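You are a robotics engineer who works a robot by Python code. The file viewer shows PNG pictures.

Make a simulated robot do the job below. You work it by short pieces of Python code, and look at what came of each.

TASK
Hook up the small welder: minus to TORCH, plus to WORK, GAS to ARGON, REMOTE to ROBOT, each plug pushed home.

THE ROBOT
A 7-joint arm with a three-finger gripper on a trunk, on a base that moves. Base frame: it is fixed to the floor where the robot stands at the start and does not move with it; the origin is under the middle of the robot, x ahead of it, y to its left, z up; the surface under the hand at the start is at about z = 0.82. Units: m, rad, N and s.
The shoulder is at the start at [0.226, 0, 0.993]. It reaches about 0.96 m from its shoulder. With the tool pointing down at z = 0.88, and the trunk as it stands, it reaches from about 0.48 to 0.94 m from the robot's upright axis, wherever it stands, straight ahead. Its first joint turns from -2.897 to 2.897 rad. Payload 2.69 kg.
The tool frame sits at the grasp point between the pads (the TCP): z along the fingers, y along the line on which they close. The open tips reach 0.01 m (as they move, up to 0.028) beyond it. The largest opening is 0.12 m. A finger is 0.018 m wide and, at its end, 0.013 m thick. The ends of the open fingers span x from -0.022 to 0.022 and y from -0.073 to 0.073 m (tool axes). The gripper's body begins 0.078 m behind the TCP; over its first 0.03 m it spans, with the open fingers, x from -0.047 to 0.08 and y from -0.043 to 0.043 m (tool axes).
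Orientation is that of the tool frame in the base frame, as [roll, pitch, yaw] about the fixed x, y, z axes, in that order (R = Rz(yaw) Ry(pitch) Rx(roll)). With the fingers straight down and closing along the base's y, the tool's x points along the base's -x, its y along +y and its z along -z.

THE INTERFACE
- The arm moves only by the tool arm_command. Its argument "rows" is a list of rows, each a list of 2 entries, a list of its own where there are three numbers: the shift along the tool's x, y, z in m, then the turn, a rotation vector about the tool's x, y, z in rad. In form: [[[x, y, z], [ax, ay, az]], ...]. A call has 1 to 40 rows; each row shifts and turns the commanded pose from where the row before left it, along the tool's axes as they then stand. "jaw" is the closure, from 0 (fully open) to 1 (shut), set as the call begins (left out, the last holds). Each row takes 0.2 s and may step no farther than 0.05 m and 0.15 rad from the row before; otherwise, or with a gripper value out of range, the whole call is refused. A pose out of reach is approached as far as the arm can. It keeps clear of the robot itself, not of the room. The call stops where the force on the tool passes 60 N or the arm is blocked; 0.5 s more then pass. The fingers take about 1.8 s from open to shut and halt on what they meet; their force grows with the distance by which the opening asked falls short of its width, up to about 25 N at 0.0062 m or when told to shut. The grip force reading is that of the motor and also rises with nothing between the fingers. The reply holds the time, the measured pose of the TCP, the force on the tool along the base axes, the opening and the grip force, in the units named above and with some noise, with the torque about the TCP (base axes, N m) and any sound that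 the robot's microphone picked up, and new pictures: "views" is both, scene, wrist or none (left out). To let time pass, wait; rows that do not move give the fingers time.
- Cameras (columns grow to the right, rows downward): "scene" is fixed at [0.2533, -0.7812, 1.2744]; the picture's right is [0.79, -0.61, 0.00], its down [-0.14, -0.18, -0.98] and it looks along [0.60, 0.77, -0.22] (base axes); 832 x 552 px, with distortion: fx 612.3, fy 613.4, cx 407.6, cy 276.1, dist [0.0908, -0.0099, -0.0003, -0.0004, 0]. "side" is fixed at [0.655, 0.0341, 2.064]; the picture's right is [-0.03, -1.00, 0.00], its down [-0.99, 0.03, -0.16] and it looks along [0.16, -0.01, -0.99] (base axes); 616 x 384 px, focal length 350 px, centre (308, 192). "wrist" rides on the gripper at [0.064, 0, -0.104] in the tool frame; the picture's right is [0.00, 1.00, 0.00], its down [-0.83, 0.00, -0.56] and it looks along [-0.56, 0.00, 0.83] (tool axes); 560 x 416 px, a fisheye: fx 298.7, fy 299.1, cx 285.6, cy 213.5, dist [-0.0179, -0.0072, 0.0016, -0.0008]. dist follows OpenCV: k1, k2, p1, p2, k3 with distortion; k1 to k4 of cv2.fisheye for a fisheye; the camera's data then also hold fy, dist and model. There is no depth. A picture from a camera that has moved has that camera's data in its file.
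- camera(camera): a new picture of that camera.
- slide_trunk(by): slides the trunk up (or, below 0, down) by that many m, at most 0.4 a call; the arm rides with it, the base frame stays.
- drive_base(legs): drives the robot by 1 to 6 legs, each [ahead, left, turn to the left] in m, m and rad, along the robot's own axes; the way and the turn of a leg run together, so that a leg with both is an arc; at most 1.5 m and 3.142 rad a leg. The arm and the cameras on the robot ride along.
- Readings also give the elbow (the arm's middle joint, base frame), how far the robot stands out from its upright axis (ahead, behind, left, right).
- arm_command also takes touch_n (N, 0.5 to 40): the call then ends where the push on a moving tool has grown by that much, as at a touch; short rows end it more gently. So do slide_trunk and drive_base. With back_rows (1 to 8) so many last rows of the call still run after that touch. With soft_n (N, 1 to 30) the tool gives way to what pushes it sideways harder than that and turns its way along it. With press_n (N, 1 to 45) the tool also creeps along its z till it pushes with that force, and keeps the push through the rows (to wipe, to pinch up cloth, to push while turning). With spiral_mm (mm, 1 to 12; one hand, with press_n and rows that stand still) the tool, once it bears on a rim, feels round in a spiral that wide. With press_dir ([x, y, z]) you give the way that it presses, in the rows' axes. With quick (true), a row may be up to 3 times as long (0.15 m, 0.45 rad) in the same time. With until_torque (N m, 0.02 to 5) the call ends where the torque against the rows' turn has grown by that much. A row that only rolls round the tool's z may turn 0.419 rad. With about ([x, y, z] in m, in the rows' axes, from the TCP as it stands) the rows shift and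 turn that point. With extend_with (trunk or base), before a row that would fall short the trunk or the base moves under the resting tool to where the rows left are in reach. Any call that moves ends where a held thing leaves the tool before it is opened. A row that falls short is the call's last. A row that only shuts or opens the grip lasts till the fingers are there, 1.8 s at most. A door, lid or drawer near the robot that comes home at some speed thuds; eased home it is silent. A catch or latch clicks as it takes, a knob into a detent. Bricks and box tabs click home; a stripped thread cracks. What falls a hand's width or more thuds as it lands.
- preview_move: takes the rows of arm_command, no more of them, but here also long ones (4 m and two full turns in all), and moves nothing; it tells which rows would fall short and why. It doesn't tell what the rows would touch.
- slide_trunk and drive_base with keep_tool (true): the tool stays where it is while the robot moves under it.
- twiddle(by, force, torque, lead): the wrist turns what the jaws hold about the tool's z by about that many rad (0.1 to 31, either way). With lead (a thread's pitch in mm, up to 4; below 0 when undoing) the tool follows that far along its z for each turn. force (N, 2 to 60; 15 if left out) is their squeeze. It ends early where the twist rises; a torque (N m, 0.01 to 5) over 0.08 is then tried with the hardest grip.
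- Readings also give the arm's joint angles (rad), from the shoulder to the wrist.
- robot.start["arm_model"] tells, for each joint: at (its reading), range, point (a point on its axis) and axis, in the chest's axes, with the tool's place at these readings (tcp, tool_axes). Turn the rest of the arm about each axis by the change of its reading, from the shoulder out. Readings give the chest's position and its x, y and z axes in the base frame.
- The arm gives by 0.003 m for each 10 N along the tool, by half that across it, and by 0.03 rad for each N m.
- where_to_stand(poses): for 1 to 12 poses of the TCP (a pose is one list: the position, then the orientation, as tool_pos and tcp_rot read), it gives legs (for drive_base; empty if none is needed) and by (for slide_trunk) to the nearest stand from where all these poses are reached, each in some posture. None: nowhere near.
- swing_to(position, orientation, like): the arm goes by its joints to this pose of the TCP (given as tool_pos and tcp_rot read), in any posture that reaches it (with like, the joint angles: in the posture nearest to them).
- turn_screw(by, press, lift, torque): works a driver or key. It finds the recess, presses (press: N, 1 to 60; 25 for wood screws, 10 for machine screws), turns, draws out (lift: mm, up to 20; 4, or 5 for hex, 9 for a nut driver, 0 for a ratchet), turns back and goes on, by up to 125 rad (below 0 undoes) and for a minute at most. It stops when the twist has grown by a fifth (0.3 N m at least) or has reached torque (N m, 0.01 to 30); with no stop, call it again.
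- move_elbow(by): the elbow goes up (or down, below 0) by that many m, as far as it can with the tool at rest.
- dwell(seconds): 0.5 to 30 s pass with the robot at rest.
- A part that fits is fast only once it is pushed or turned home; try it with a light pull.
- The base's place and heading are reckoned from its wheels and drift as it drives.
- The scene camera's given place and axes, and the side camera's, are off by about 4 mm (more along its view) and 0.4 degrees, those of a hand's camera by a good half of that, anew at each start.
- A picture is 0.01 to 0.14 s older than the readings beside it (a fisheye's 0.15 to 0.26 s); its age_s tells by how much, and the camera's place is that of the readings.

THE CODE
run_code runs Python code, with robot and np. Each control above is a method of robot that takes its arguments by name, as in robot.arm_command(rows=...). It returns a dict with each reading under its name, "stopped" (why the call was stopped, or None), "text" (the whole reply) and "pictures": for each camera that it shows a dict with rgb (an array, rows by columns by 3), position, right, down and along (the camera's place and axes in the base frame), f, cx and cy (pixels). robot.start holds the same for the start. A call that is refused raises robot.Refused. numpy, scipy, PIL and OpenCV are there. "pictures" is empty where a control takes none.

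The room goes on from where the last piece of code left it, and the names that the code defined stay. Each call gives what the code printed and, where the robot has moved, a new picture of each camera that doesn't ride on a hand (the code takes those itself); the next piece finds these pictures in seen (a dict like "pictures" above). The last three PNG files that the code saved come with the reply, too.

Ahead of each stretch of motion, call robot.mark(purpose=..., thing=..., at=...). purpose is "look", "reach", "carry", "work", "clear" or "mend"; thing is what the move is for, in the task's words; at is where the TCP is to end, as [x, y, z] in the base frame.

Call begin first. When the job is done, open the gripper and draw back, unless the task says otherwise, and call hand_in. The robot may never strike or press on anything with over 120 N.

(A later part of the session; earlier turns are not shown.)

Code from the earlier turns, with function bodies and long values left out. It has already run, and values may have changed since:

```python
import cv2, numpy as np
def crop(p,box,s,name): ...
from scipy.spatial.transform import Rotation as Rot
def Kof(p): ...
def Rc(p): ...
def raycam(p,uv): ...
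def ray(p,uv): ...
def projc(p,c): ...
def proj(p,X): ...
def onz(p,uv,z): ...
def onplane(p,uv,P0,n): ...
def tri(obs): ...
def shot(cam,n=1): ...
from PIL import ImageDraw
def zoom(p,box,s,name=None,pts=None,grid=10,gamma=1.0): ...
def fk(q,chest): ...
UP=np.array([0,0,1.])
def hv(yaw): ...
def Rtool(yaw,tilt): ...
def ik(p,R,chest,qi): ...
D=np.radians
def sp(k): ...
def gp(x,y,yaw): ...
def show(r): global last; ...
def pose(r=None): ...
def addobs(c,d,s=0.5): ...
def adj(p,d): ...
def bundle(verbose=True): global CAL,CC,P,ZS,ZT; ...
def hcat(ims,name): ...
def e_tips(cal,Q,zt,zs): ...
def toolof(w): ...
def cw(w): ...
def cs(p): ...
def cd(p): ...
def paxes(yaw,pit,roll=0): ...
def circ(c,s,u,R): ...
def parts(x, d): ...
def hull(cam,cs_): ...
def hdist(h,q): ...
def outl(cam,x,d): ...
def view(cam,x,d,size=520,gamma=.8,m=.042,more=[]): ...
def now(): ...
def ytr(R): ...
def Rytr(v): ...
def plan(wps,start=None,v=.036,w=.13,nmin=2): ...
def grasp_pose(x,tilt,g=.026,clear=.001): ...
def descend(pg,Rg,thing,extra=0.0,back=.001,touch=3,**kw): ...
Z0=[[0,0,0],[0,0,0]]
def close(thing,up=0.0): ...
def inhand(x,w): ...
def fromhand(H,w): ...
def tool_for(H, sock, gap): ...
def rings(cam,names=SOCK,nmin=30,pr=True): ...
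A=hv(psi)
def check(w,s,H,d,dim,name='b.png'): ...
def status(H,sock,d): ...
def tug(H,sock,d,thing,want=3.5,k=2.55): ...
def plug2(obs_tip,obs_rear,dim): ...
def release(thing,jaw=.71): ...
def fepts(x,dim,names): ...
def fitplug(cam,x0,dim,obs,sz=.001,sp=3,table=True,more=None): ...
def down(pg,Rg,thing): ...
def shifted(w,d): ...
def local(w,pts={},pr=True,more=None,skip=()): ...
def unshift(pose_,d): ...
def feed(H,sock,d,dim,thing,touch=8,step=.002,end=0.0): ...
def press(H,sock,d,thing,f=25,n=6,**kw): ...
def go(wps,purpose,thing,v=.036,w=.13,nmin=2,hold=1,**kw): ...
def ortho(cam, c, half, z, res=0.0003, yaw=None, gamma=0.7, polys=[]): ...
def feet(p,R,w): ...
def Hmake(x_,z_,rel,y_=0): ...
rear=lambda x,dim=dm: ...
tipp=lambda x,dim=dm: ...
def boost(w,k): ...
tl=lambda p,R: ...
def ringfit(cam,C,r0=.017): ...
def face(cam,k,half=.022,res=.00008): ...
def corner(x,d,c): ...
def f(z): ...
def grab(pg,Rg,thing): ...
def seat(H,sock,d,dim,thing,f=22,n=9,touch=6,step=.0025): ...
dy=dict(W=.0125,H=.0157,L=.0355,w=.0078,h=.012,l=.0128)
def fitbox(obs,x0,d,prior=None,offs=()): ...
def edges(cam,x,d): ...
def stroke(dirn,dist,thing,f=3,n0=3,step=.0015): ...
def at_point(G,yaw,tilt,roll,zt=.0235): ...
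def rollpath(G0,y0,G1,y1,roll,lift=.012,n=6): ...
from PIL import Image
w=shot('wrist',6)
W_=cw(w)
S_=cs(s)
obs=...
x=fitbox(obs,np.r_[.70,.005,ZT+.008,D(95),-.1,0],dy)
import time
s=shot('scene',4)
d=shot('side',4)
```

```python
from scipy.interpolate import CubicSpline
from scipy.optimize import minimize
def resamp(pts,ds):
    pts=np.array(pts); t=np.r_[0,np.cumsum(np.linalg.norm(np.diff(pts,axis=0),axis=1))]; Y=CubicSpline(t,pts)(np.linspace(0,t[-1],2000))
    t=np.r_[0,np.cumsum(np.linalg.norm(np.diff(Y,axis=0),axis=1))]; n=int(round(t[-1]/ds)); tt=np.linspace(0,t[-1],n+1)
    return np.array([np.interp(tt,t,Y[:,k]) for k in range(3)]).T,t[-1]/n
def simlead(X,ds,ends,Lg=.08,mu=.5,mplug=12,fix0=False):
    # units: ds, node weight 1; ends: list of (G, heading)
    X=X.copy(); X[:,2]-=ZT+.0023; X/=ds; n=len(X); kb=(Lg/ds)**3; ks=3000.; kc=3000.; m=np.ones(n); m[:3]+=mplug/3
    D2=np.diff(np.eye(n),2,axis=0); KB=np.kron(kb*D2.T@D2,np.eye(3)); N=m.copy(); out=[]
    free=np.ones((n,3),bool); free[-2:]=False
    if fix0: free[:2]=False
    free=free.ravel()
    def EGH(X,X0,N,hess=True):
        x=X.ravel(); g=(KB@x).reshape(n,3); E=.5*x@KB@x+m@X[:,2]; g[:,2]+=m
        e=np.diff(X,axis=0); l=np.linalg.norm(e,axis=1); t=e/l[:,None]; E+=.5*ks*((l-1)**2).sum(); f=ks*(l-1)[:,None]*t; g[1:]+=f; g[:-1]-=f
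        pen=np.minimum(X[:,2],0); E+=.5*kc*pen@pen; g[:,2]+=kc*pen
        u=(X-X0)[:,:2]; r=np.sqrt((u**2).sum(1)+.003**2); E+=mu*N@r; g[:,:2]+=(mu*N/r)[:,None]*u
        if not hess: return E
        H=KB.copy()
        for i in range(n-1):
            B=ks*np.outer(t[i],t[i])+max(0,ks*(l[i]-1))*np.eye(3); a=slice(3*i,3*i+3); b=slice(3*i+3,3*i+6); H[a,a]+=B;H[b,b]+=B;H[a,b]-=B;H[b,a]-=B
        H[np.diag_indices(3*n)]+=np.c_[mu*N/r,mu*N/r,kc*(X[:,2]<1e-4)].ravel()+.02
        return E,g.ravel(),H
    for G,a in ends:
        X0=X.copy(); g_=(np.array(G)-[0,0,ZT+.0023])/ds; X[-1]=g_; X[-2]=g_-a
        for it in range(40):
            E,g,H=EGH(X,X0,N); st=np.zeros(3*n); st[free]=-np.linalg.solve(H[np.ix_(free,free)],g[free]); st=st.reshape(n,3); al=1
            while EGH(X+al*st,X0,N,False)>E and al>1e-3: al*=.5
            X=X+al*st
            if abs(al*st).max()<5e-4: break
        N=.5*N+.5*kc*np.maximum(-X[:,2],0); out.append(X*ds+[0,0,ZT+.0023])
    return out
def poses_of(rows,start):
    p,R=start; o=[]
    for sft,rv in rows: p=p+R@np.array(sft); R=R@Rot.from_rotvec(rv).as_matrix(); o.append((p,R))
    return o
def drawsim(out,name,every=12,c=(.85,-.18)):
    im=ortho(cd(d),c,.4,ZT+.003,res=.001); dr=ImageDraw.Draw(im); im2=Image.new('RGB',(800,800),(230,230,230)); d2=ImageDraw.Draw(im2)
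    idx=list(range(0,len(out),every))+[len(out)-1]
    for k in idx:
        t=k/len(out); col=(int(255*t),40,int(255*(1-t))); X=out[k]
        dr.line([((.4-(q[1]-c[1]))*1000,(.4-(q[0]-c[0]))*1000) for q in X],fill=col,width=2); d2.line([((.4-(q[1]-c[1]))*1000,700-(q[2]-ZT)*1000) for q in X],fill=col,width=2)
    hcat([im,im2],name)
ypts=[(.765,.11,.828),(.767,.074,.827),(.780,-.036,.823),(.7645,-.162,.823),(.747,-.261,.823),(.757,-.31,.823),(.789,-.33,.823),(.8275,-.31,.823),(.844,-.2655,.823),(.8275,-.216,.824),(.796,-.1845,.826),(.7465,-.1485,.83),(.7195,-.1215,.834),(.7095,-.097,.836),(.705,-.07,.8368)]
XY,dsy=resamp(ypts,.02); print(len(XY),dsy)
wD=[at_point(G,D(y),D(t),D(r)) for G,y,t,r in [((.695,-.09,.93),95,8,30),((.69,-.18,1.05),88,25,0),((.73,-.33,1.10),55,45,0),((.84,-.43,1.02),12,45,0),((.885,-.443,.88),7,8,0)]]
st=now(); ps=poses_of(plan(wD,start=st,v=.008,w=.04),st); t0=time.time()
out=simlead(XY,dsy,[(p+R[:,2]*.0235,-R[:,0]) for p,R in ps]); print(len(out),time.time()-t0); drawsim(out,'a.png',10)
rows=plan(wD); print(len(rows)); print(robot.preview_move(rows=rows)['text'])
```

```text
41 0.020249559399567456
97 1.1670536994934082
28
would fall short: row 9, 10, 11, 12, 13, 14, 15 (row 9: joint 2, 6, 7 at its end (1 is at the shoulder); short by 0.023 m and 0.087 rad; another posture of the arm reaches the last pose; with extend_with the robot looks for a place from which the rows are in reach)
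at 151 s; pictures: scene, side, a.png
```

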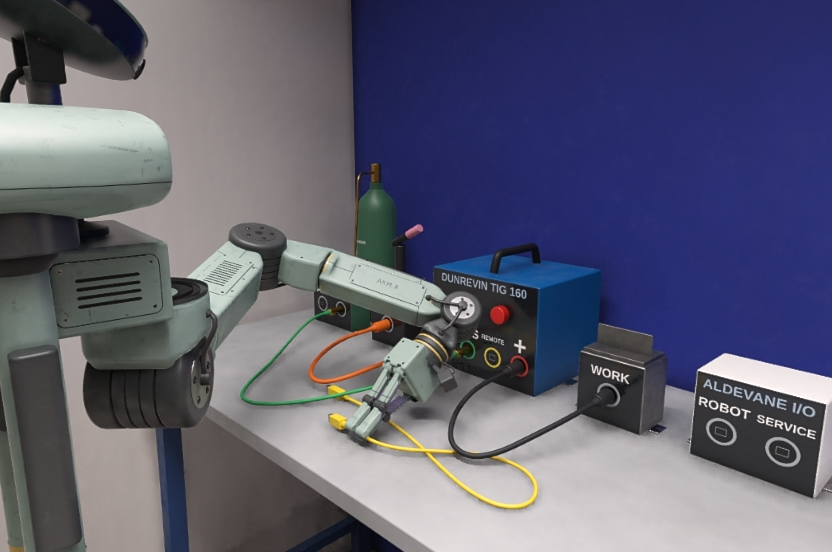

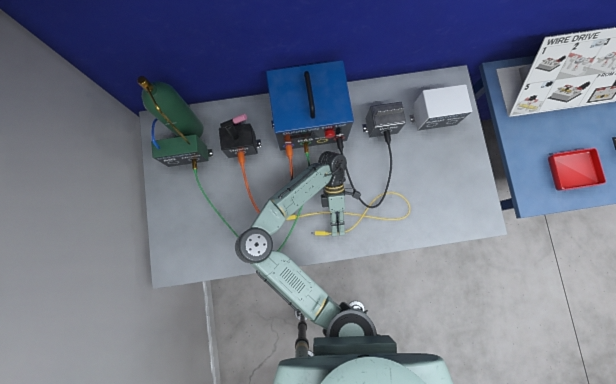

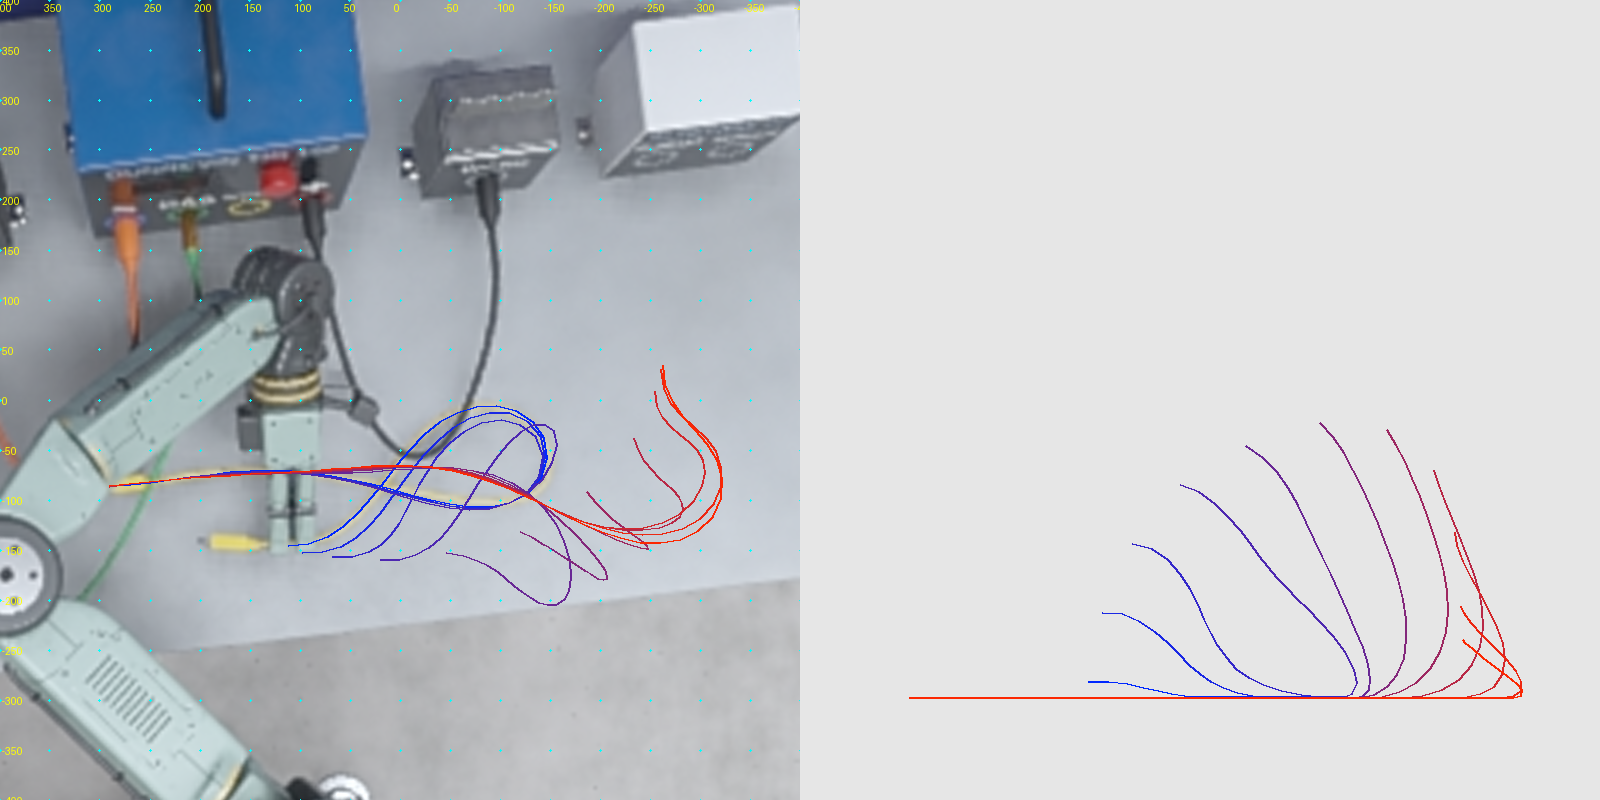

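```python
def mk(L): return [at_point(G,D(y),D(t),D(r)) for G,y,t,r in L]
def holo(ps):
    a=np.array([-R[:,0] for p,R in ps]); yaw=np.unwrap(np.arctan2(a[:,1],a[:,0])); return np.degrees((np.diff(yaw)*a[1:,2]).sum())
C={
'flat':[((.695,-.09,.93),93,0,30),((.70,-.19,1.03),80,0,5),((.74,-.33,1.06),50,8,0),((.84,-.43,1.0),14,12,0),((.885,-.443,.88),7,3,0)],
'up':[((.695,-.09,.93),95,3,30),((.70,-.19,1.03),88,10,0),((.74,-.33,1.05),62,35,0),((.84,-.43,1.0),14,50,0),((.885,-.443,.88),7,8,0)],
'up2':[((.695,-.09,.93),95,3,30),((.70,-.19,1.03),90,5,-5),((.76,-.33,1.04),75,25,-20),((.85,-.43,.98),25,55,-10),((.885,-.443,.88),7,8,0)],
'down':[((.695,-.09,.92),95,-22,30),((.70,-.19,1.0),85,-48,5),((.74,-.33,1.02),40,-45,0),((.84,-.43,.97),10,-20,0),((.885,-.443,.88),7,0,0)],
}
outs={}
for k,L in C.items():
    rows=plan(mk(L)); ps=poses_of(plan(mk(L),start=st,v=.008,w=.04),st); print(k,len(rows),round(holo(ps)),robot.preview_move(rows=rows)['text'][:170])
    outs[k]=simlead(XY,dsy,[(p+R[:,2]*.0235,-R[:,0]) for p,R in ps])
drawsim(outs['flat'],'a.png',10); drawsim(outs['down'],'b.png',10)
```

```text
flat 23 -10 every row is in reach
up 29 -49 would fall short: row 10, 11, 13, 14, 15, 16, 17 (row 10: joint 2, 7 at its end (1 is at the shoulder); short by 0.019 m and 0.035 rad; another posture of the arm reaches
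up2 31 -53 would fall short: row 10, 11, 12, 13 (row 10: joint 2, 7 at its end (1 is at the shoulder); short by 0.023 m and 0.07 rad; another posture of the arm reaches the last pos
down 27 64 every row is in reach
at 151 s; pictures: scene, side, a.png, b.png
```

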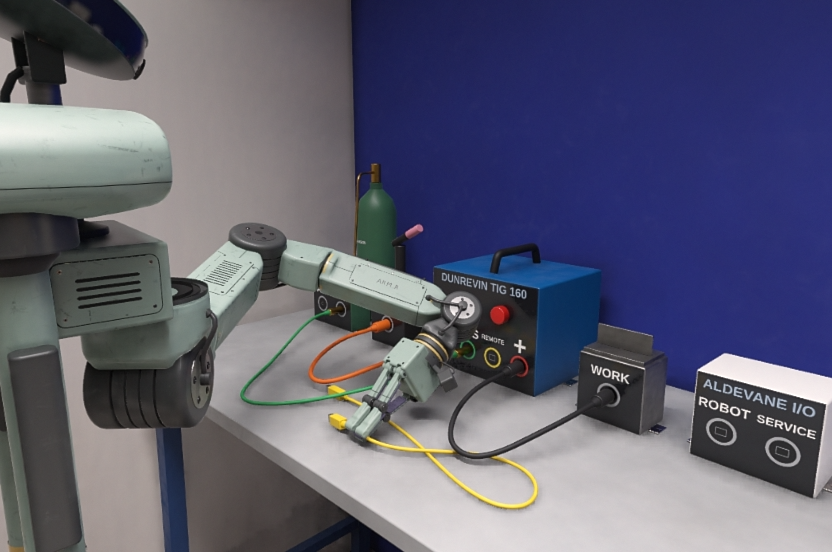

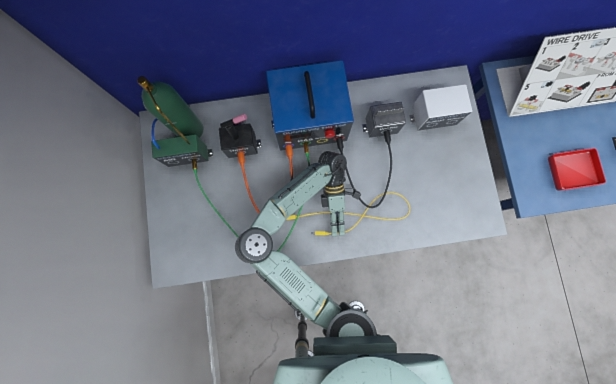

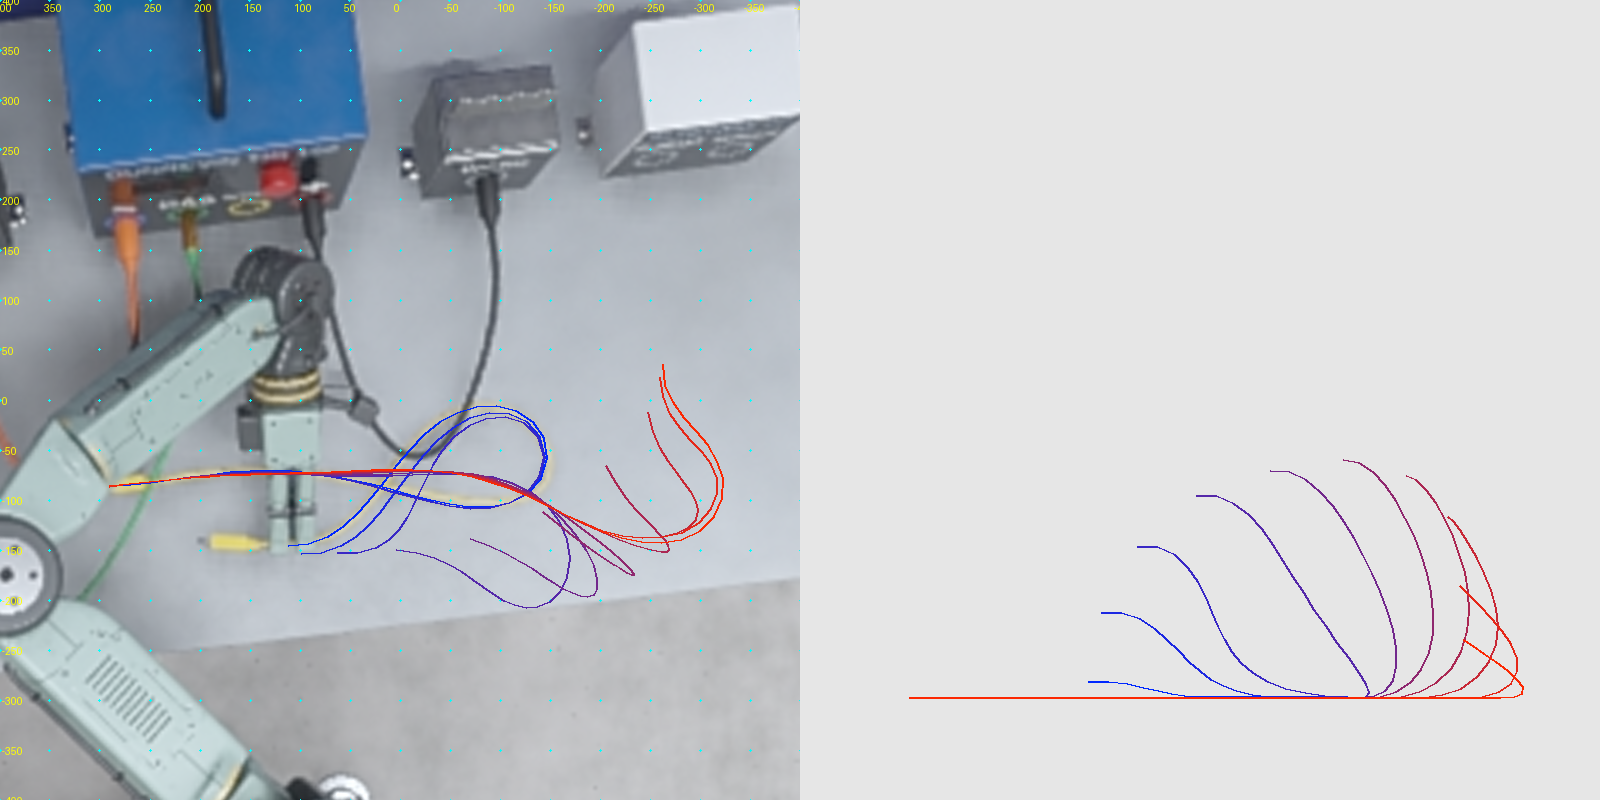

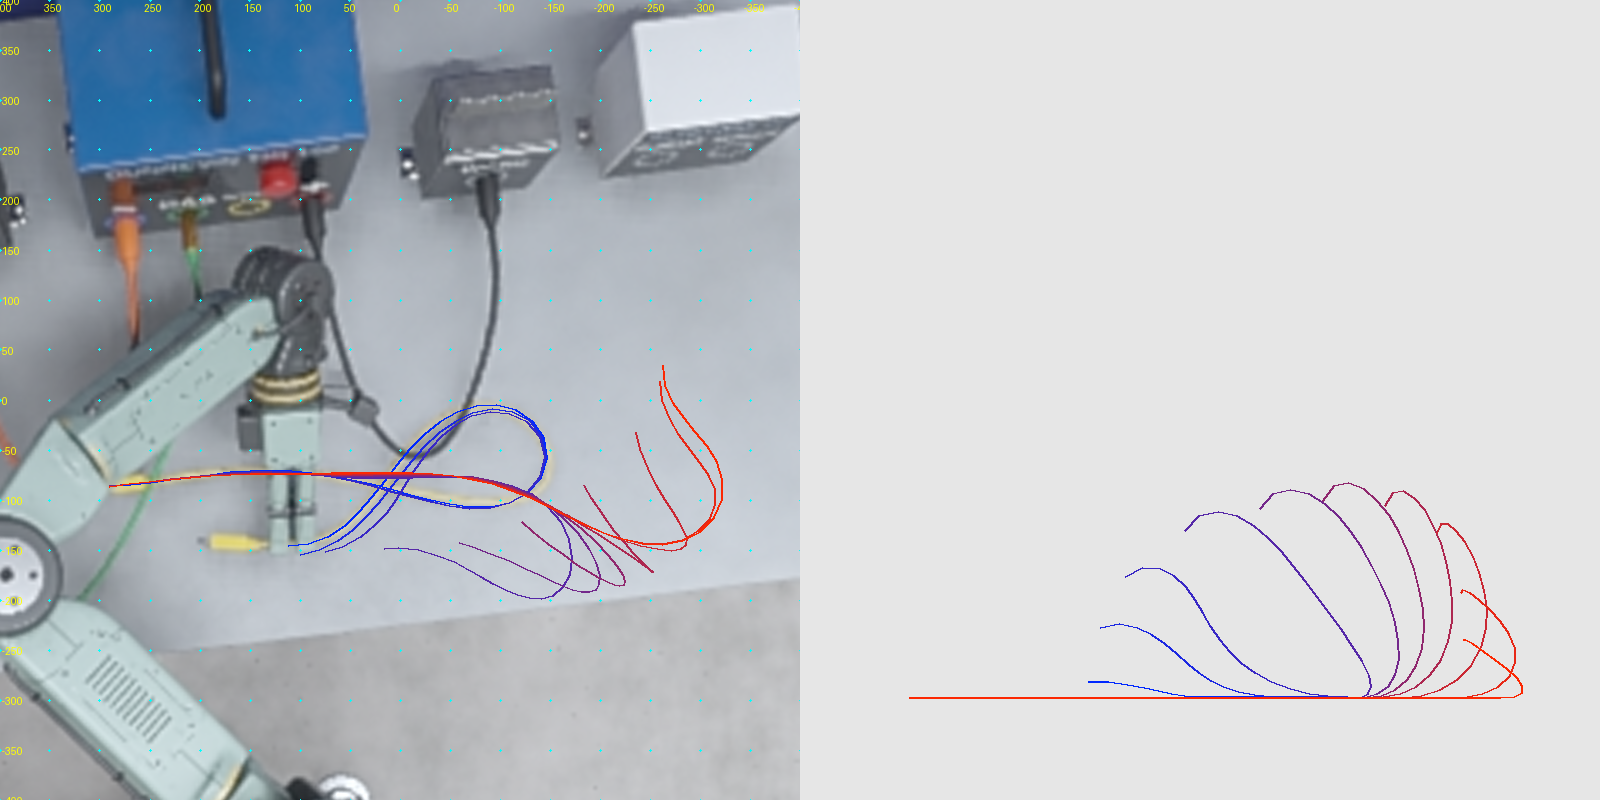

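```python
wD=mk([((.695,-.09,.92),95,-22,30),((.70,-.20,1.0),85,-50,4),((.74,-.33,1.02),40,-48,0),((.84,-.43,.97),10,-24,0),((.885,-.443,.87),7,0,0)])
go(wD[:2],'carry','yellow plug for ROBOT',v=.032,w=.12)
w=shot('wrist',1); Image.fromarray(w['rgb']).resize((1120,832),Image.LANCZOS).save('w.png')
```

```text
time_s: 153.8 | tool_pos: [0.7038, -0.1825, 1.0155] | tcp_rot: [3.027, -0.873, -1.573] | ft_force: [0.3, 0.3, 0.0] | moment: [0.01, -0.01, -0.05] | gripper_width: 0.0041 | grasp_force: 24.9 | joint angles: [-1.367, 1.681, 1.068, 2.311, -2.562, -1.168, -2.515] | elbow: [0.529, 0.2711, 1.0527] | joints allow a turn about the tool's z of: [6.109, -0.698] | robot x, y, heading: [0.1984, -0.0695, 0.003] | chest position: [0.3255, -0.0687, 0.9941]
14 rows; now [ 0.704  -0.1837  1.0154] [ 85.   -50.05   4.29] err mm [ 1.4 -1.5  0.4] deg [ 0.   -0.05  0.29]
at 154 s; pictures: scene, side, w.png
```

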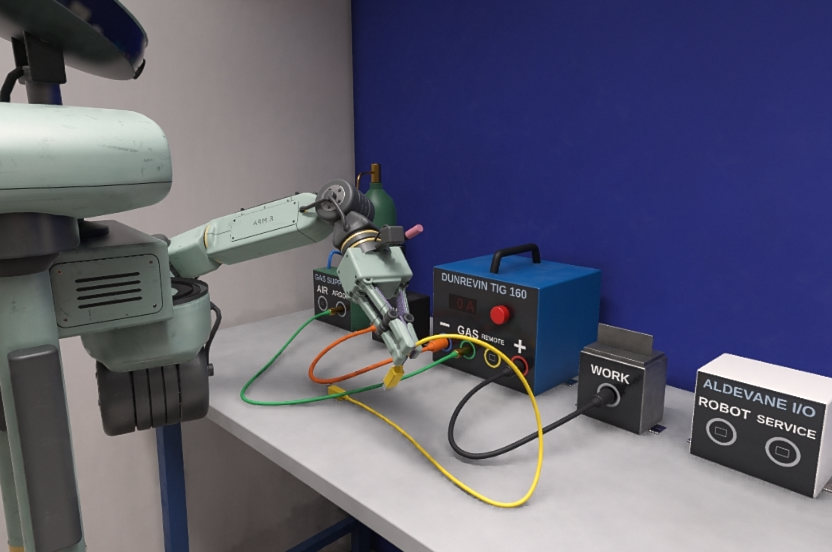

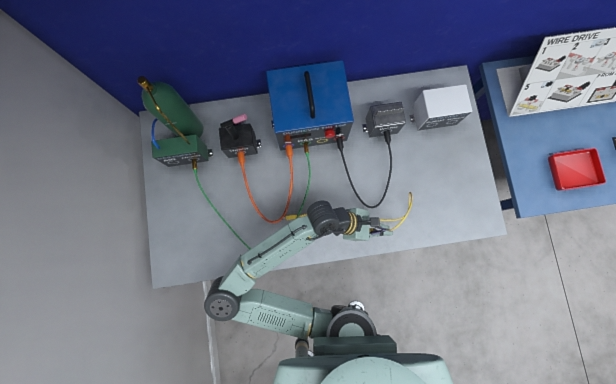

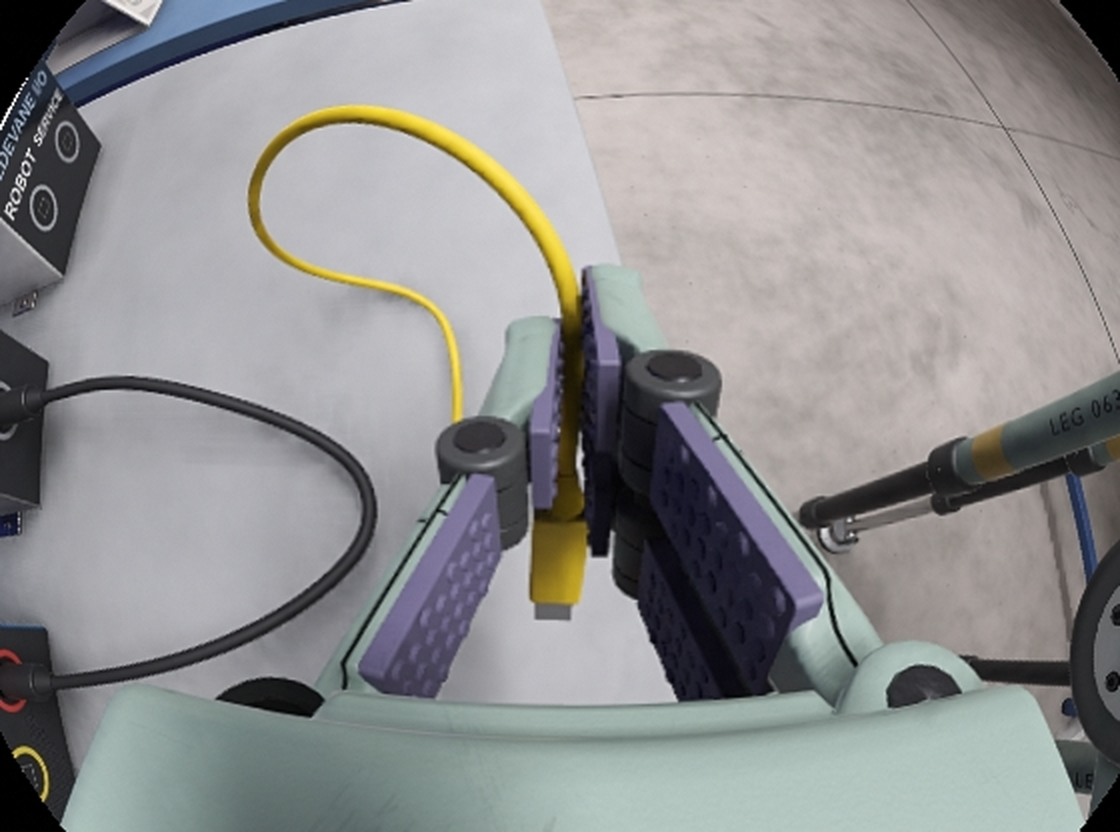

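```python
w1=w; time.sleep(.7); w2=shot('wrist',1); time.sleep(.7); w3=shot('wrist',4); s=shot('scene',6)
hcat([zoom(q,(250,225,310,325),7,None,gamma=.8,grid=5) for q in (w1,w2,w3)]+[zoom(s,(378,355,412,400),16,None,gamma=1.2,grid=5)],'a.png')
hcat([zoom(s,(700,410,810,475),12,None,gamma=.7,grid=0),zoom(s,(478,342,506,374),24,None,gamma=.7,grid=0)],'b.png')
```

```text
at 154 s; pictures: a.png, b.png
```

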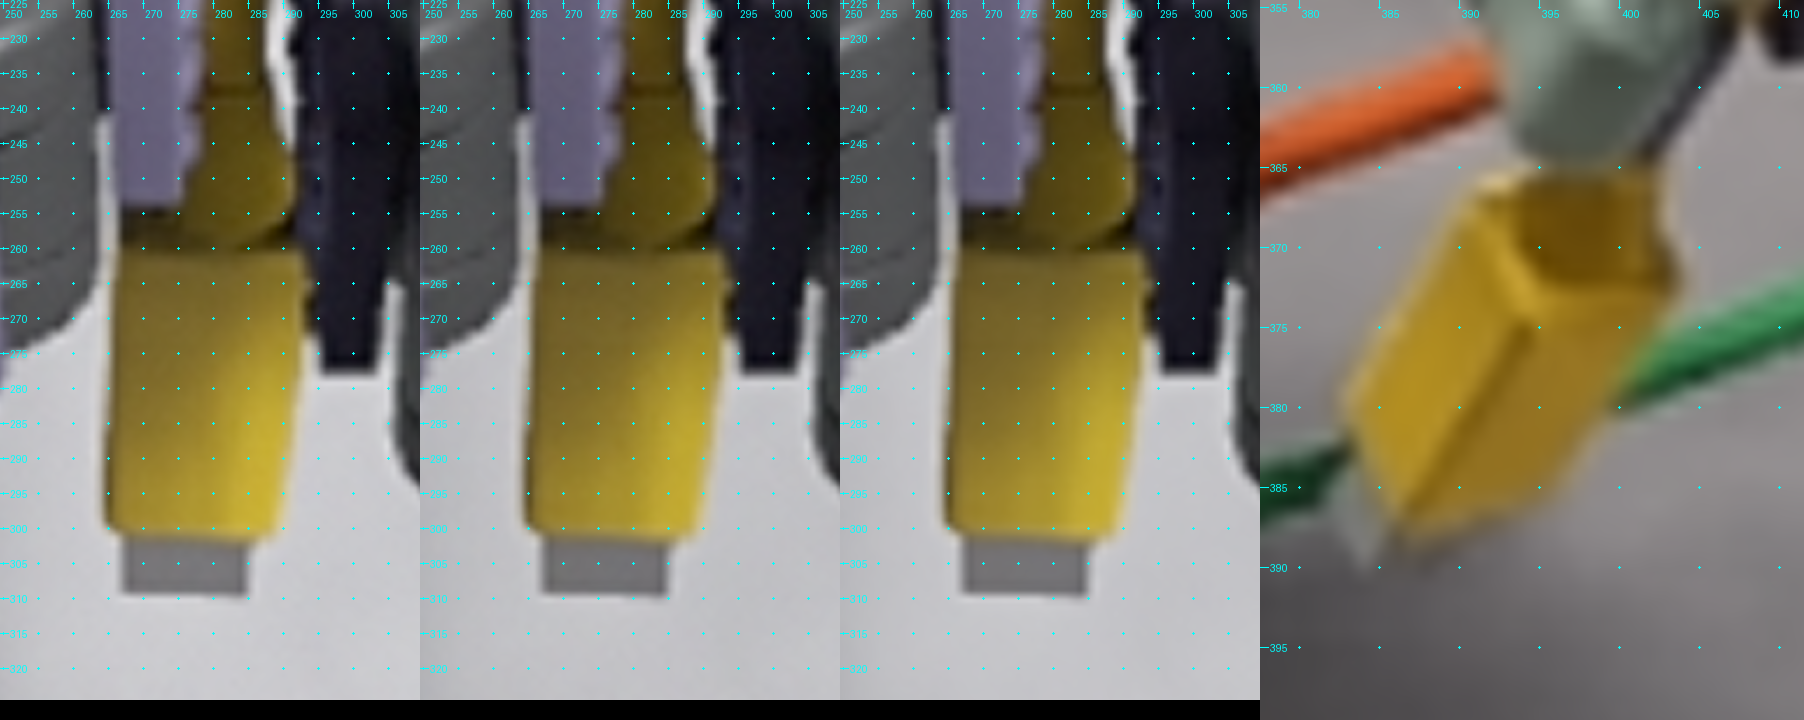

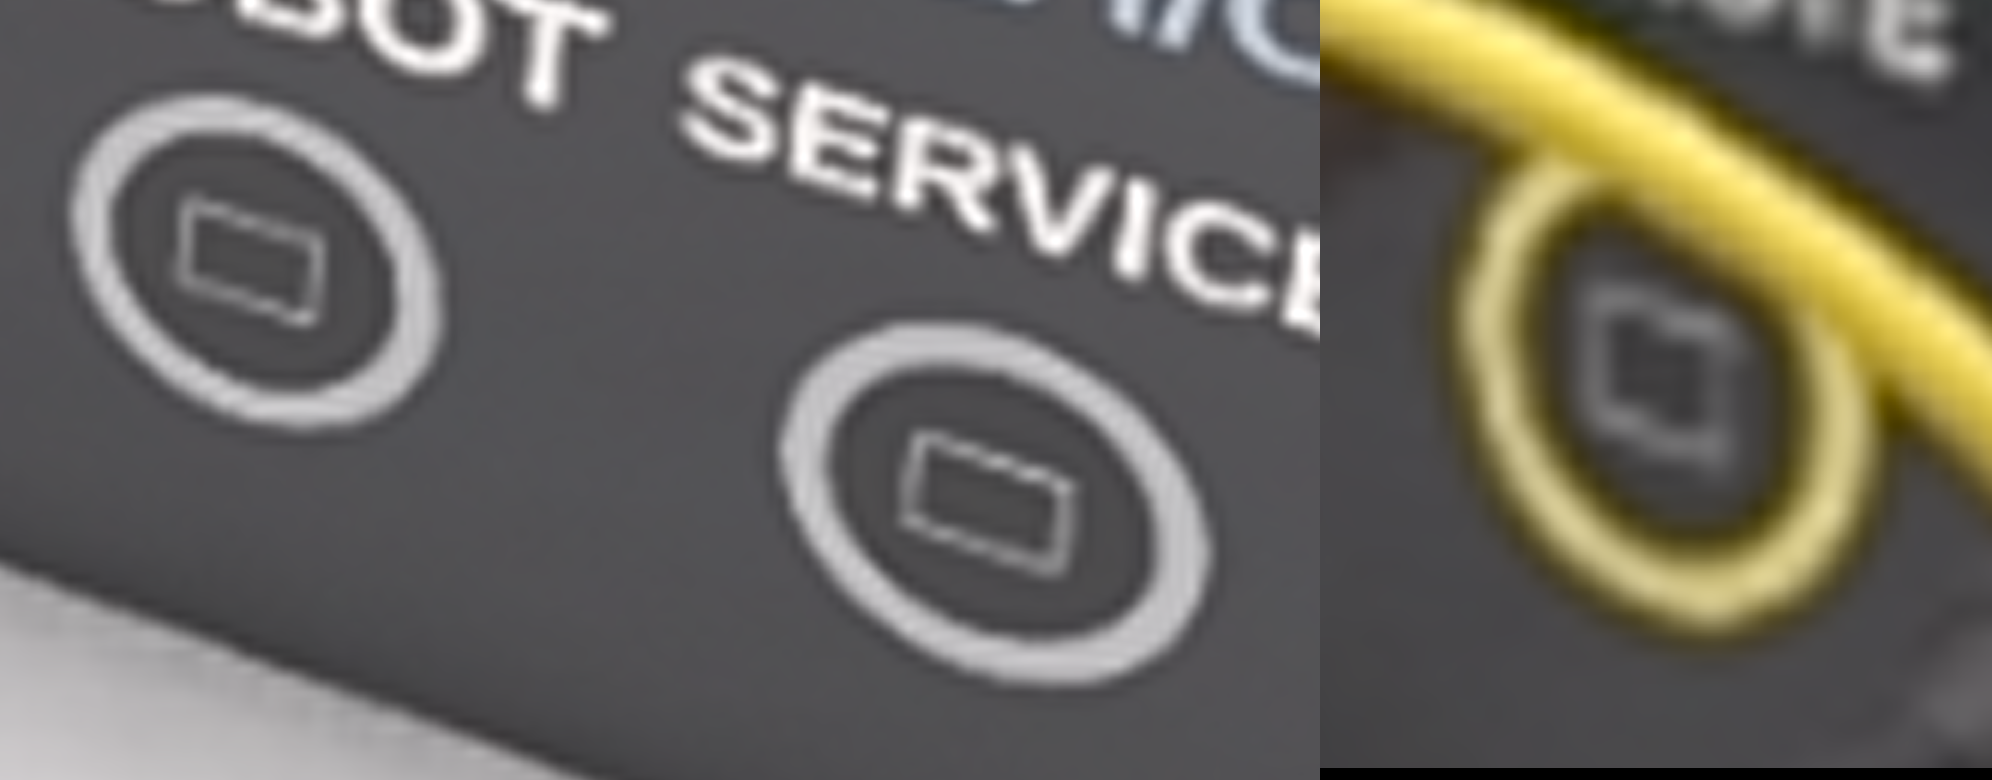

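```python
wE=mk([((.745,-.32,1.04),74,-18,0),((.82,-.42,1.01),36,4,0),((.872,-.443,.93),12,6,0),((.885,-.443,.865),7,2,0)])
rows=plan(wE,v=.032,w=.12); print(len(rows),robot.preview_move(rows=rows)['text'],holo(poses_of(plan(wE,v=.008,w=.04),now())))
go(wE,'carry','yellow plug for ROBOT',v=.032,w=.12)
w=shot('wrist',3); s=shot('scene',4); p,R=now(); u=proj(cs(s),p+A*.06-UP*.025).astype(int)
Image.fromarray(w['rgb']).resize((1120,832),Image.LANCZOS).save('w.png')
hcat([zoom(w,(250,225,310,325),7,None,gamma=.8,grid=5),zoom(s,(u[0]-35,u[1]-25,u[0]+35,u[1]+25),14,None,gamma=1.2,grid=5)],'a.png')
```

```text
20 every row is in reach 7.931526553567176
time_s: 158.3 | tool_pos: [0.8858, -0.4428, 0.8887] | tcp_rot: [-3.141, 0.032, -3.021] | ft_force: [0.6, -0.2, -0.5] | moment: [-0.01, -0.04, 0.02] | gripper_width: 0.0041 | grasp_force: 24.9 | joint angles: [-0.017, 1.81, 1.517, 1.381, -1.763, -1.663, -1.499] | elbow: [0.7749, -0.0977, 1.0825] | joints allow a turn about the tool's z of: [4.363, -1.571] | robot x, y, heading: [0.1984, -0.0695, 0.003] | chest position: [0.3255, -0.0688, 0.9937]
21 rows; now [ 0.8852 -0.4436  0.8883] [ 7.05  2.09 -0.1 ] err mm [ 1.1 -0.5 -0.2] deg [ 0.05  0.09 -0.1 ]
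at 159 s; pictures: scene, side, w.png, a.png
```

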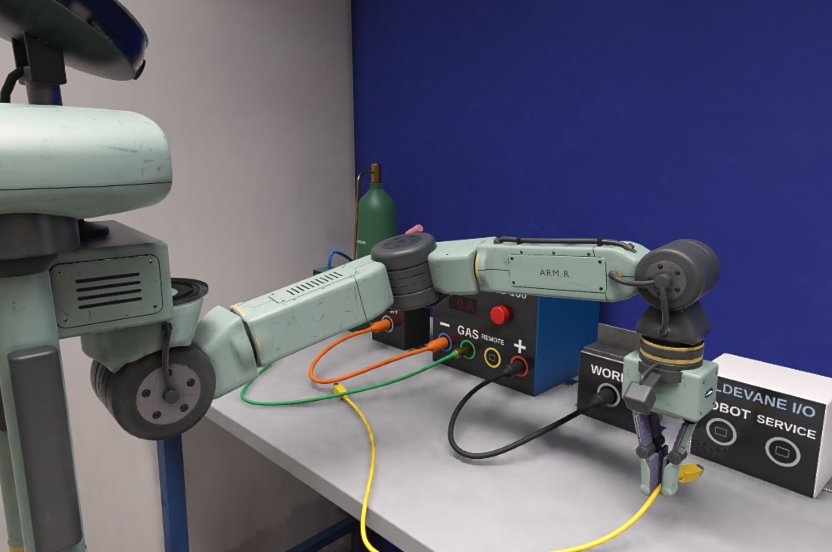

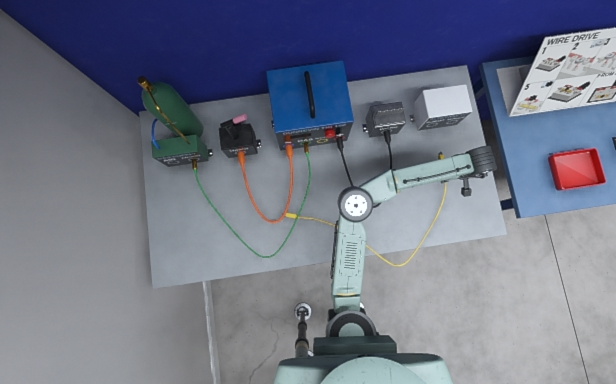

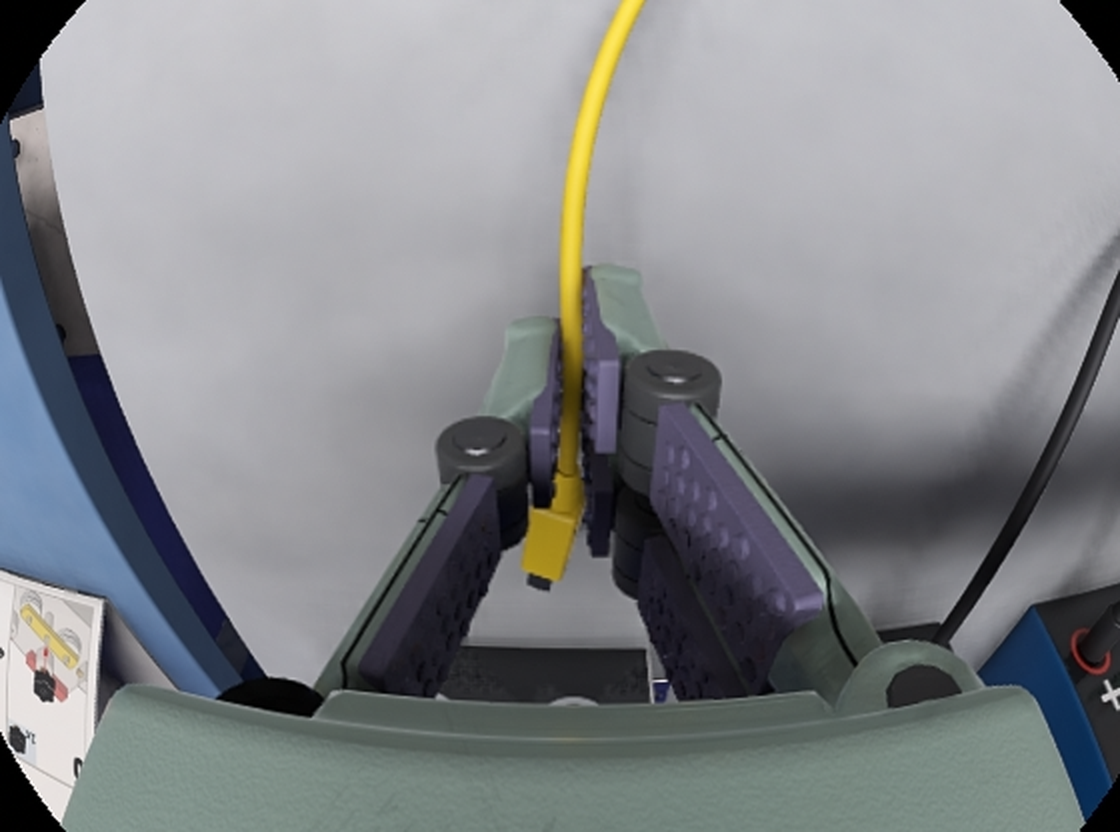

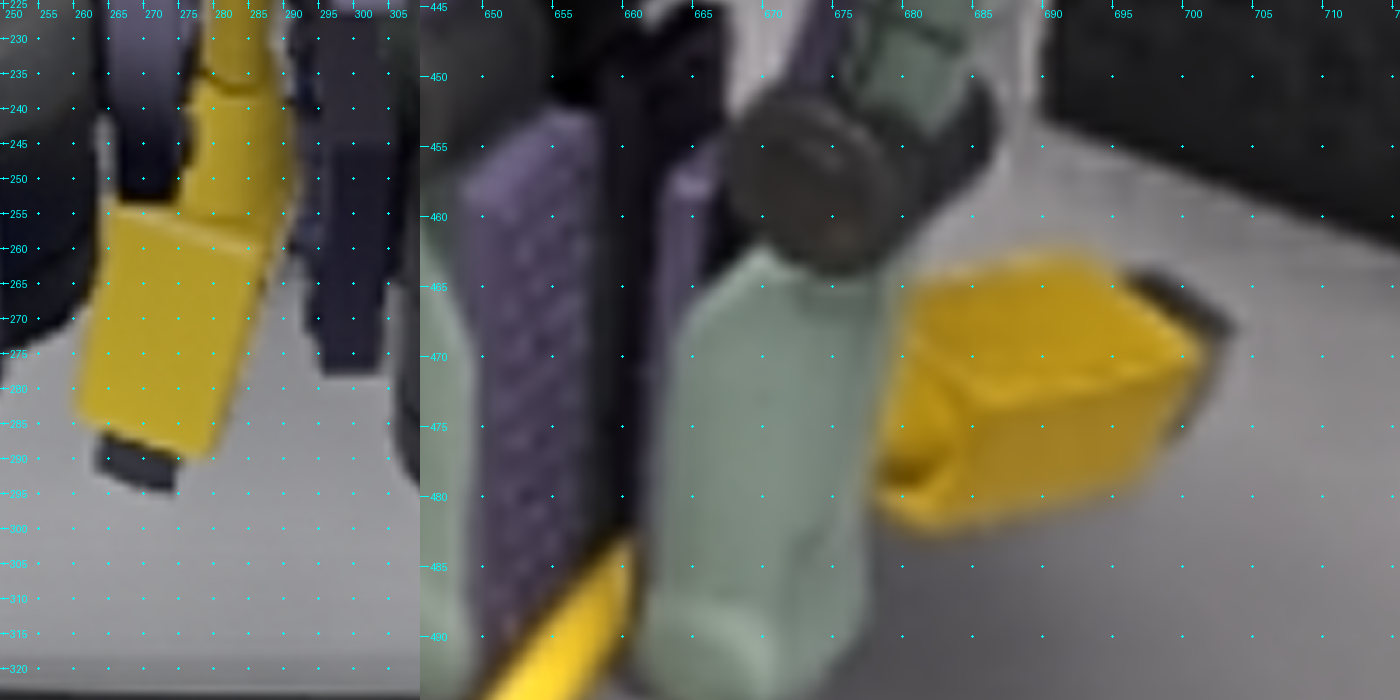

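```python
W_=cw(w); S_=cs(s)
obs=[(W_,('b',0,-1,1),(260,284.3),1),(W_,('b',0,1,1),(278.7,290.3),1),(W_,('b',1,-1,1),(264.5,254.3),1),(W_,('b',1,1,1),(286,260.3),1),(W_,('n',1,-1,1),(263,291.7),1),(W_,('n',1,1,1),(274.3,295),1),
(S_,('b',0,1,1),(692.5,462.5),.7),(S_,('b',0,-1,1),(701.7,469.7),.7),(S_,('b',1,-1,1),(685.3,473.5),.7),(S_,('b',1,-1,-1),(681.5,483),.7),(S_,('b',0,-1,-1),(696.3,479.3),.7)]
x=fitbox(obs,np.r_[.96,-.44,.85,0,-.2,.2],dy)
pg,Rg=at_point((.897,-.437,ZT+.0012+.0045),D(9),0,0)
rows=plan([(pg,Rg)],v=.016); robot.mark(purpose='carry',thing='yellow plug for ROBOT',at=pg.tolist())
show(robot.arm_command(rows=rows,touch_n=4))
robot.mark(purpose='clear',thing='yellow plug for ROBOT',at=(pg+UP*.008).tolist())
p,R=now(); show(robot.arm_command(rows=[Z0,[(R.T@UP*.004).tolist(),[0,0,0]],[(R.T@UP*.004).tolist(),[0,0,0]],Z0],jaw=.66))
w=shot('wrist',4); s=shot('scene',6); p,R=now(); print(p,np.degrees(ytr(R))); u=proj(cs(s),p+A*.06-UP*.025).astype(int)
hcat([zoom(w,(240,215,330,325),8,None,gamma=.8,grid=5),zoom(s,(u[0]-45,u[1]-25,u[0]+30,u[1]+35),14,None,gamma=1.,grid=5)],'a.png')
```

```text
fit [ 0.9633 -0.4424  0.857 ] [ -0.72 -12.    11.23] res [-0.3  1.  -0.2  0.2 -0.6  0.3  0.1  0.4 -0.4  1.  -0.7  0.8 -1.8  1.6 -1.5  0.2  0.5 -0.6 -1.2  1.7 -0.8  2. ]
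time_s: 160.8 | tool_pos: [0.8973, -0.4345, 0.8499] | tcp_rot: [-3.137, -0.001, -2.985] | ft_force: [-0.1, 0.1, -0.3] | moment: [0.02, 0.02, 0.0] | gripper_width: 0.0041 | grasp_force: 25.4 | joint angles: [-0.037, 1.742, 1.538, 1.374, -1.731, -1.632, -1.503] | elbow: [0.7827, -0.0925, 1.0571] | joints allow a turn about the tool's z of: [4.363, -1.571] | robot x, y, heading: [0.1983, -0.0695, 0.003] | chest position: [0.3253, -0.0688, 0.9937]
time_s: 162.4 | tool_pos: [0.8961, -0.4346, 0.8578] | tcp_rot: [-3.141, -0.006, -2.984] | ft_force: [0.5, 0.2, -0.4] | moment: [-0.02, -0.04, 0.02] | gripper_width: 0.041 | grasp_force: 0.0 | joint angles: [-0.03, 1.759, 1.543, 1.358, -1.754, -1.637, -1.494] | elbow: [0.7825, -0.0921, 1.0651] | joints allow a turn about the tool's z of: [4.363, -1.571] | robot x, y, heading: [0.1984, -0.0695, 0.003] | chest position: [0.3268, -0.0682, 0.9958]
[ 0.8972 -0.437   0.8594] [ 9.0131 -0.2759  0.0107]
at 162 s; pictures: scene, side, a.png
```

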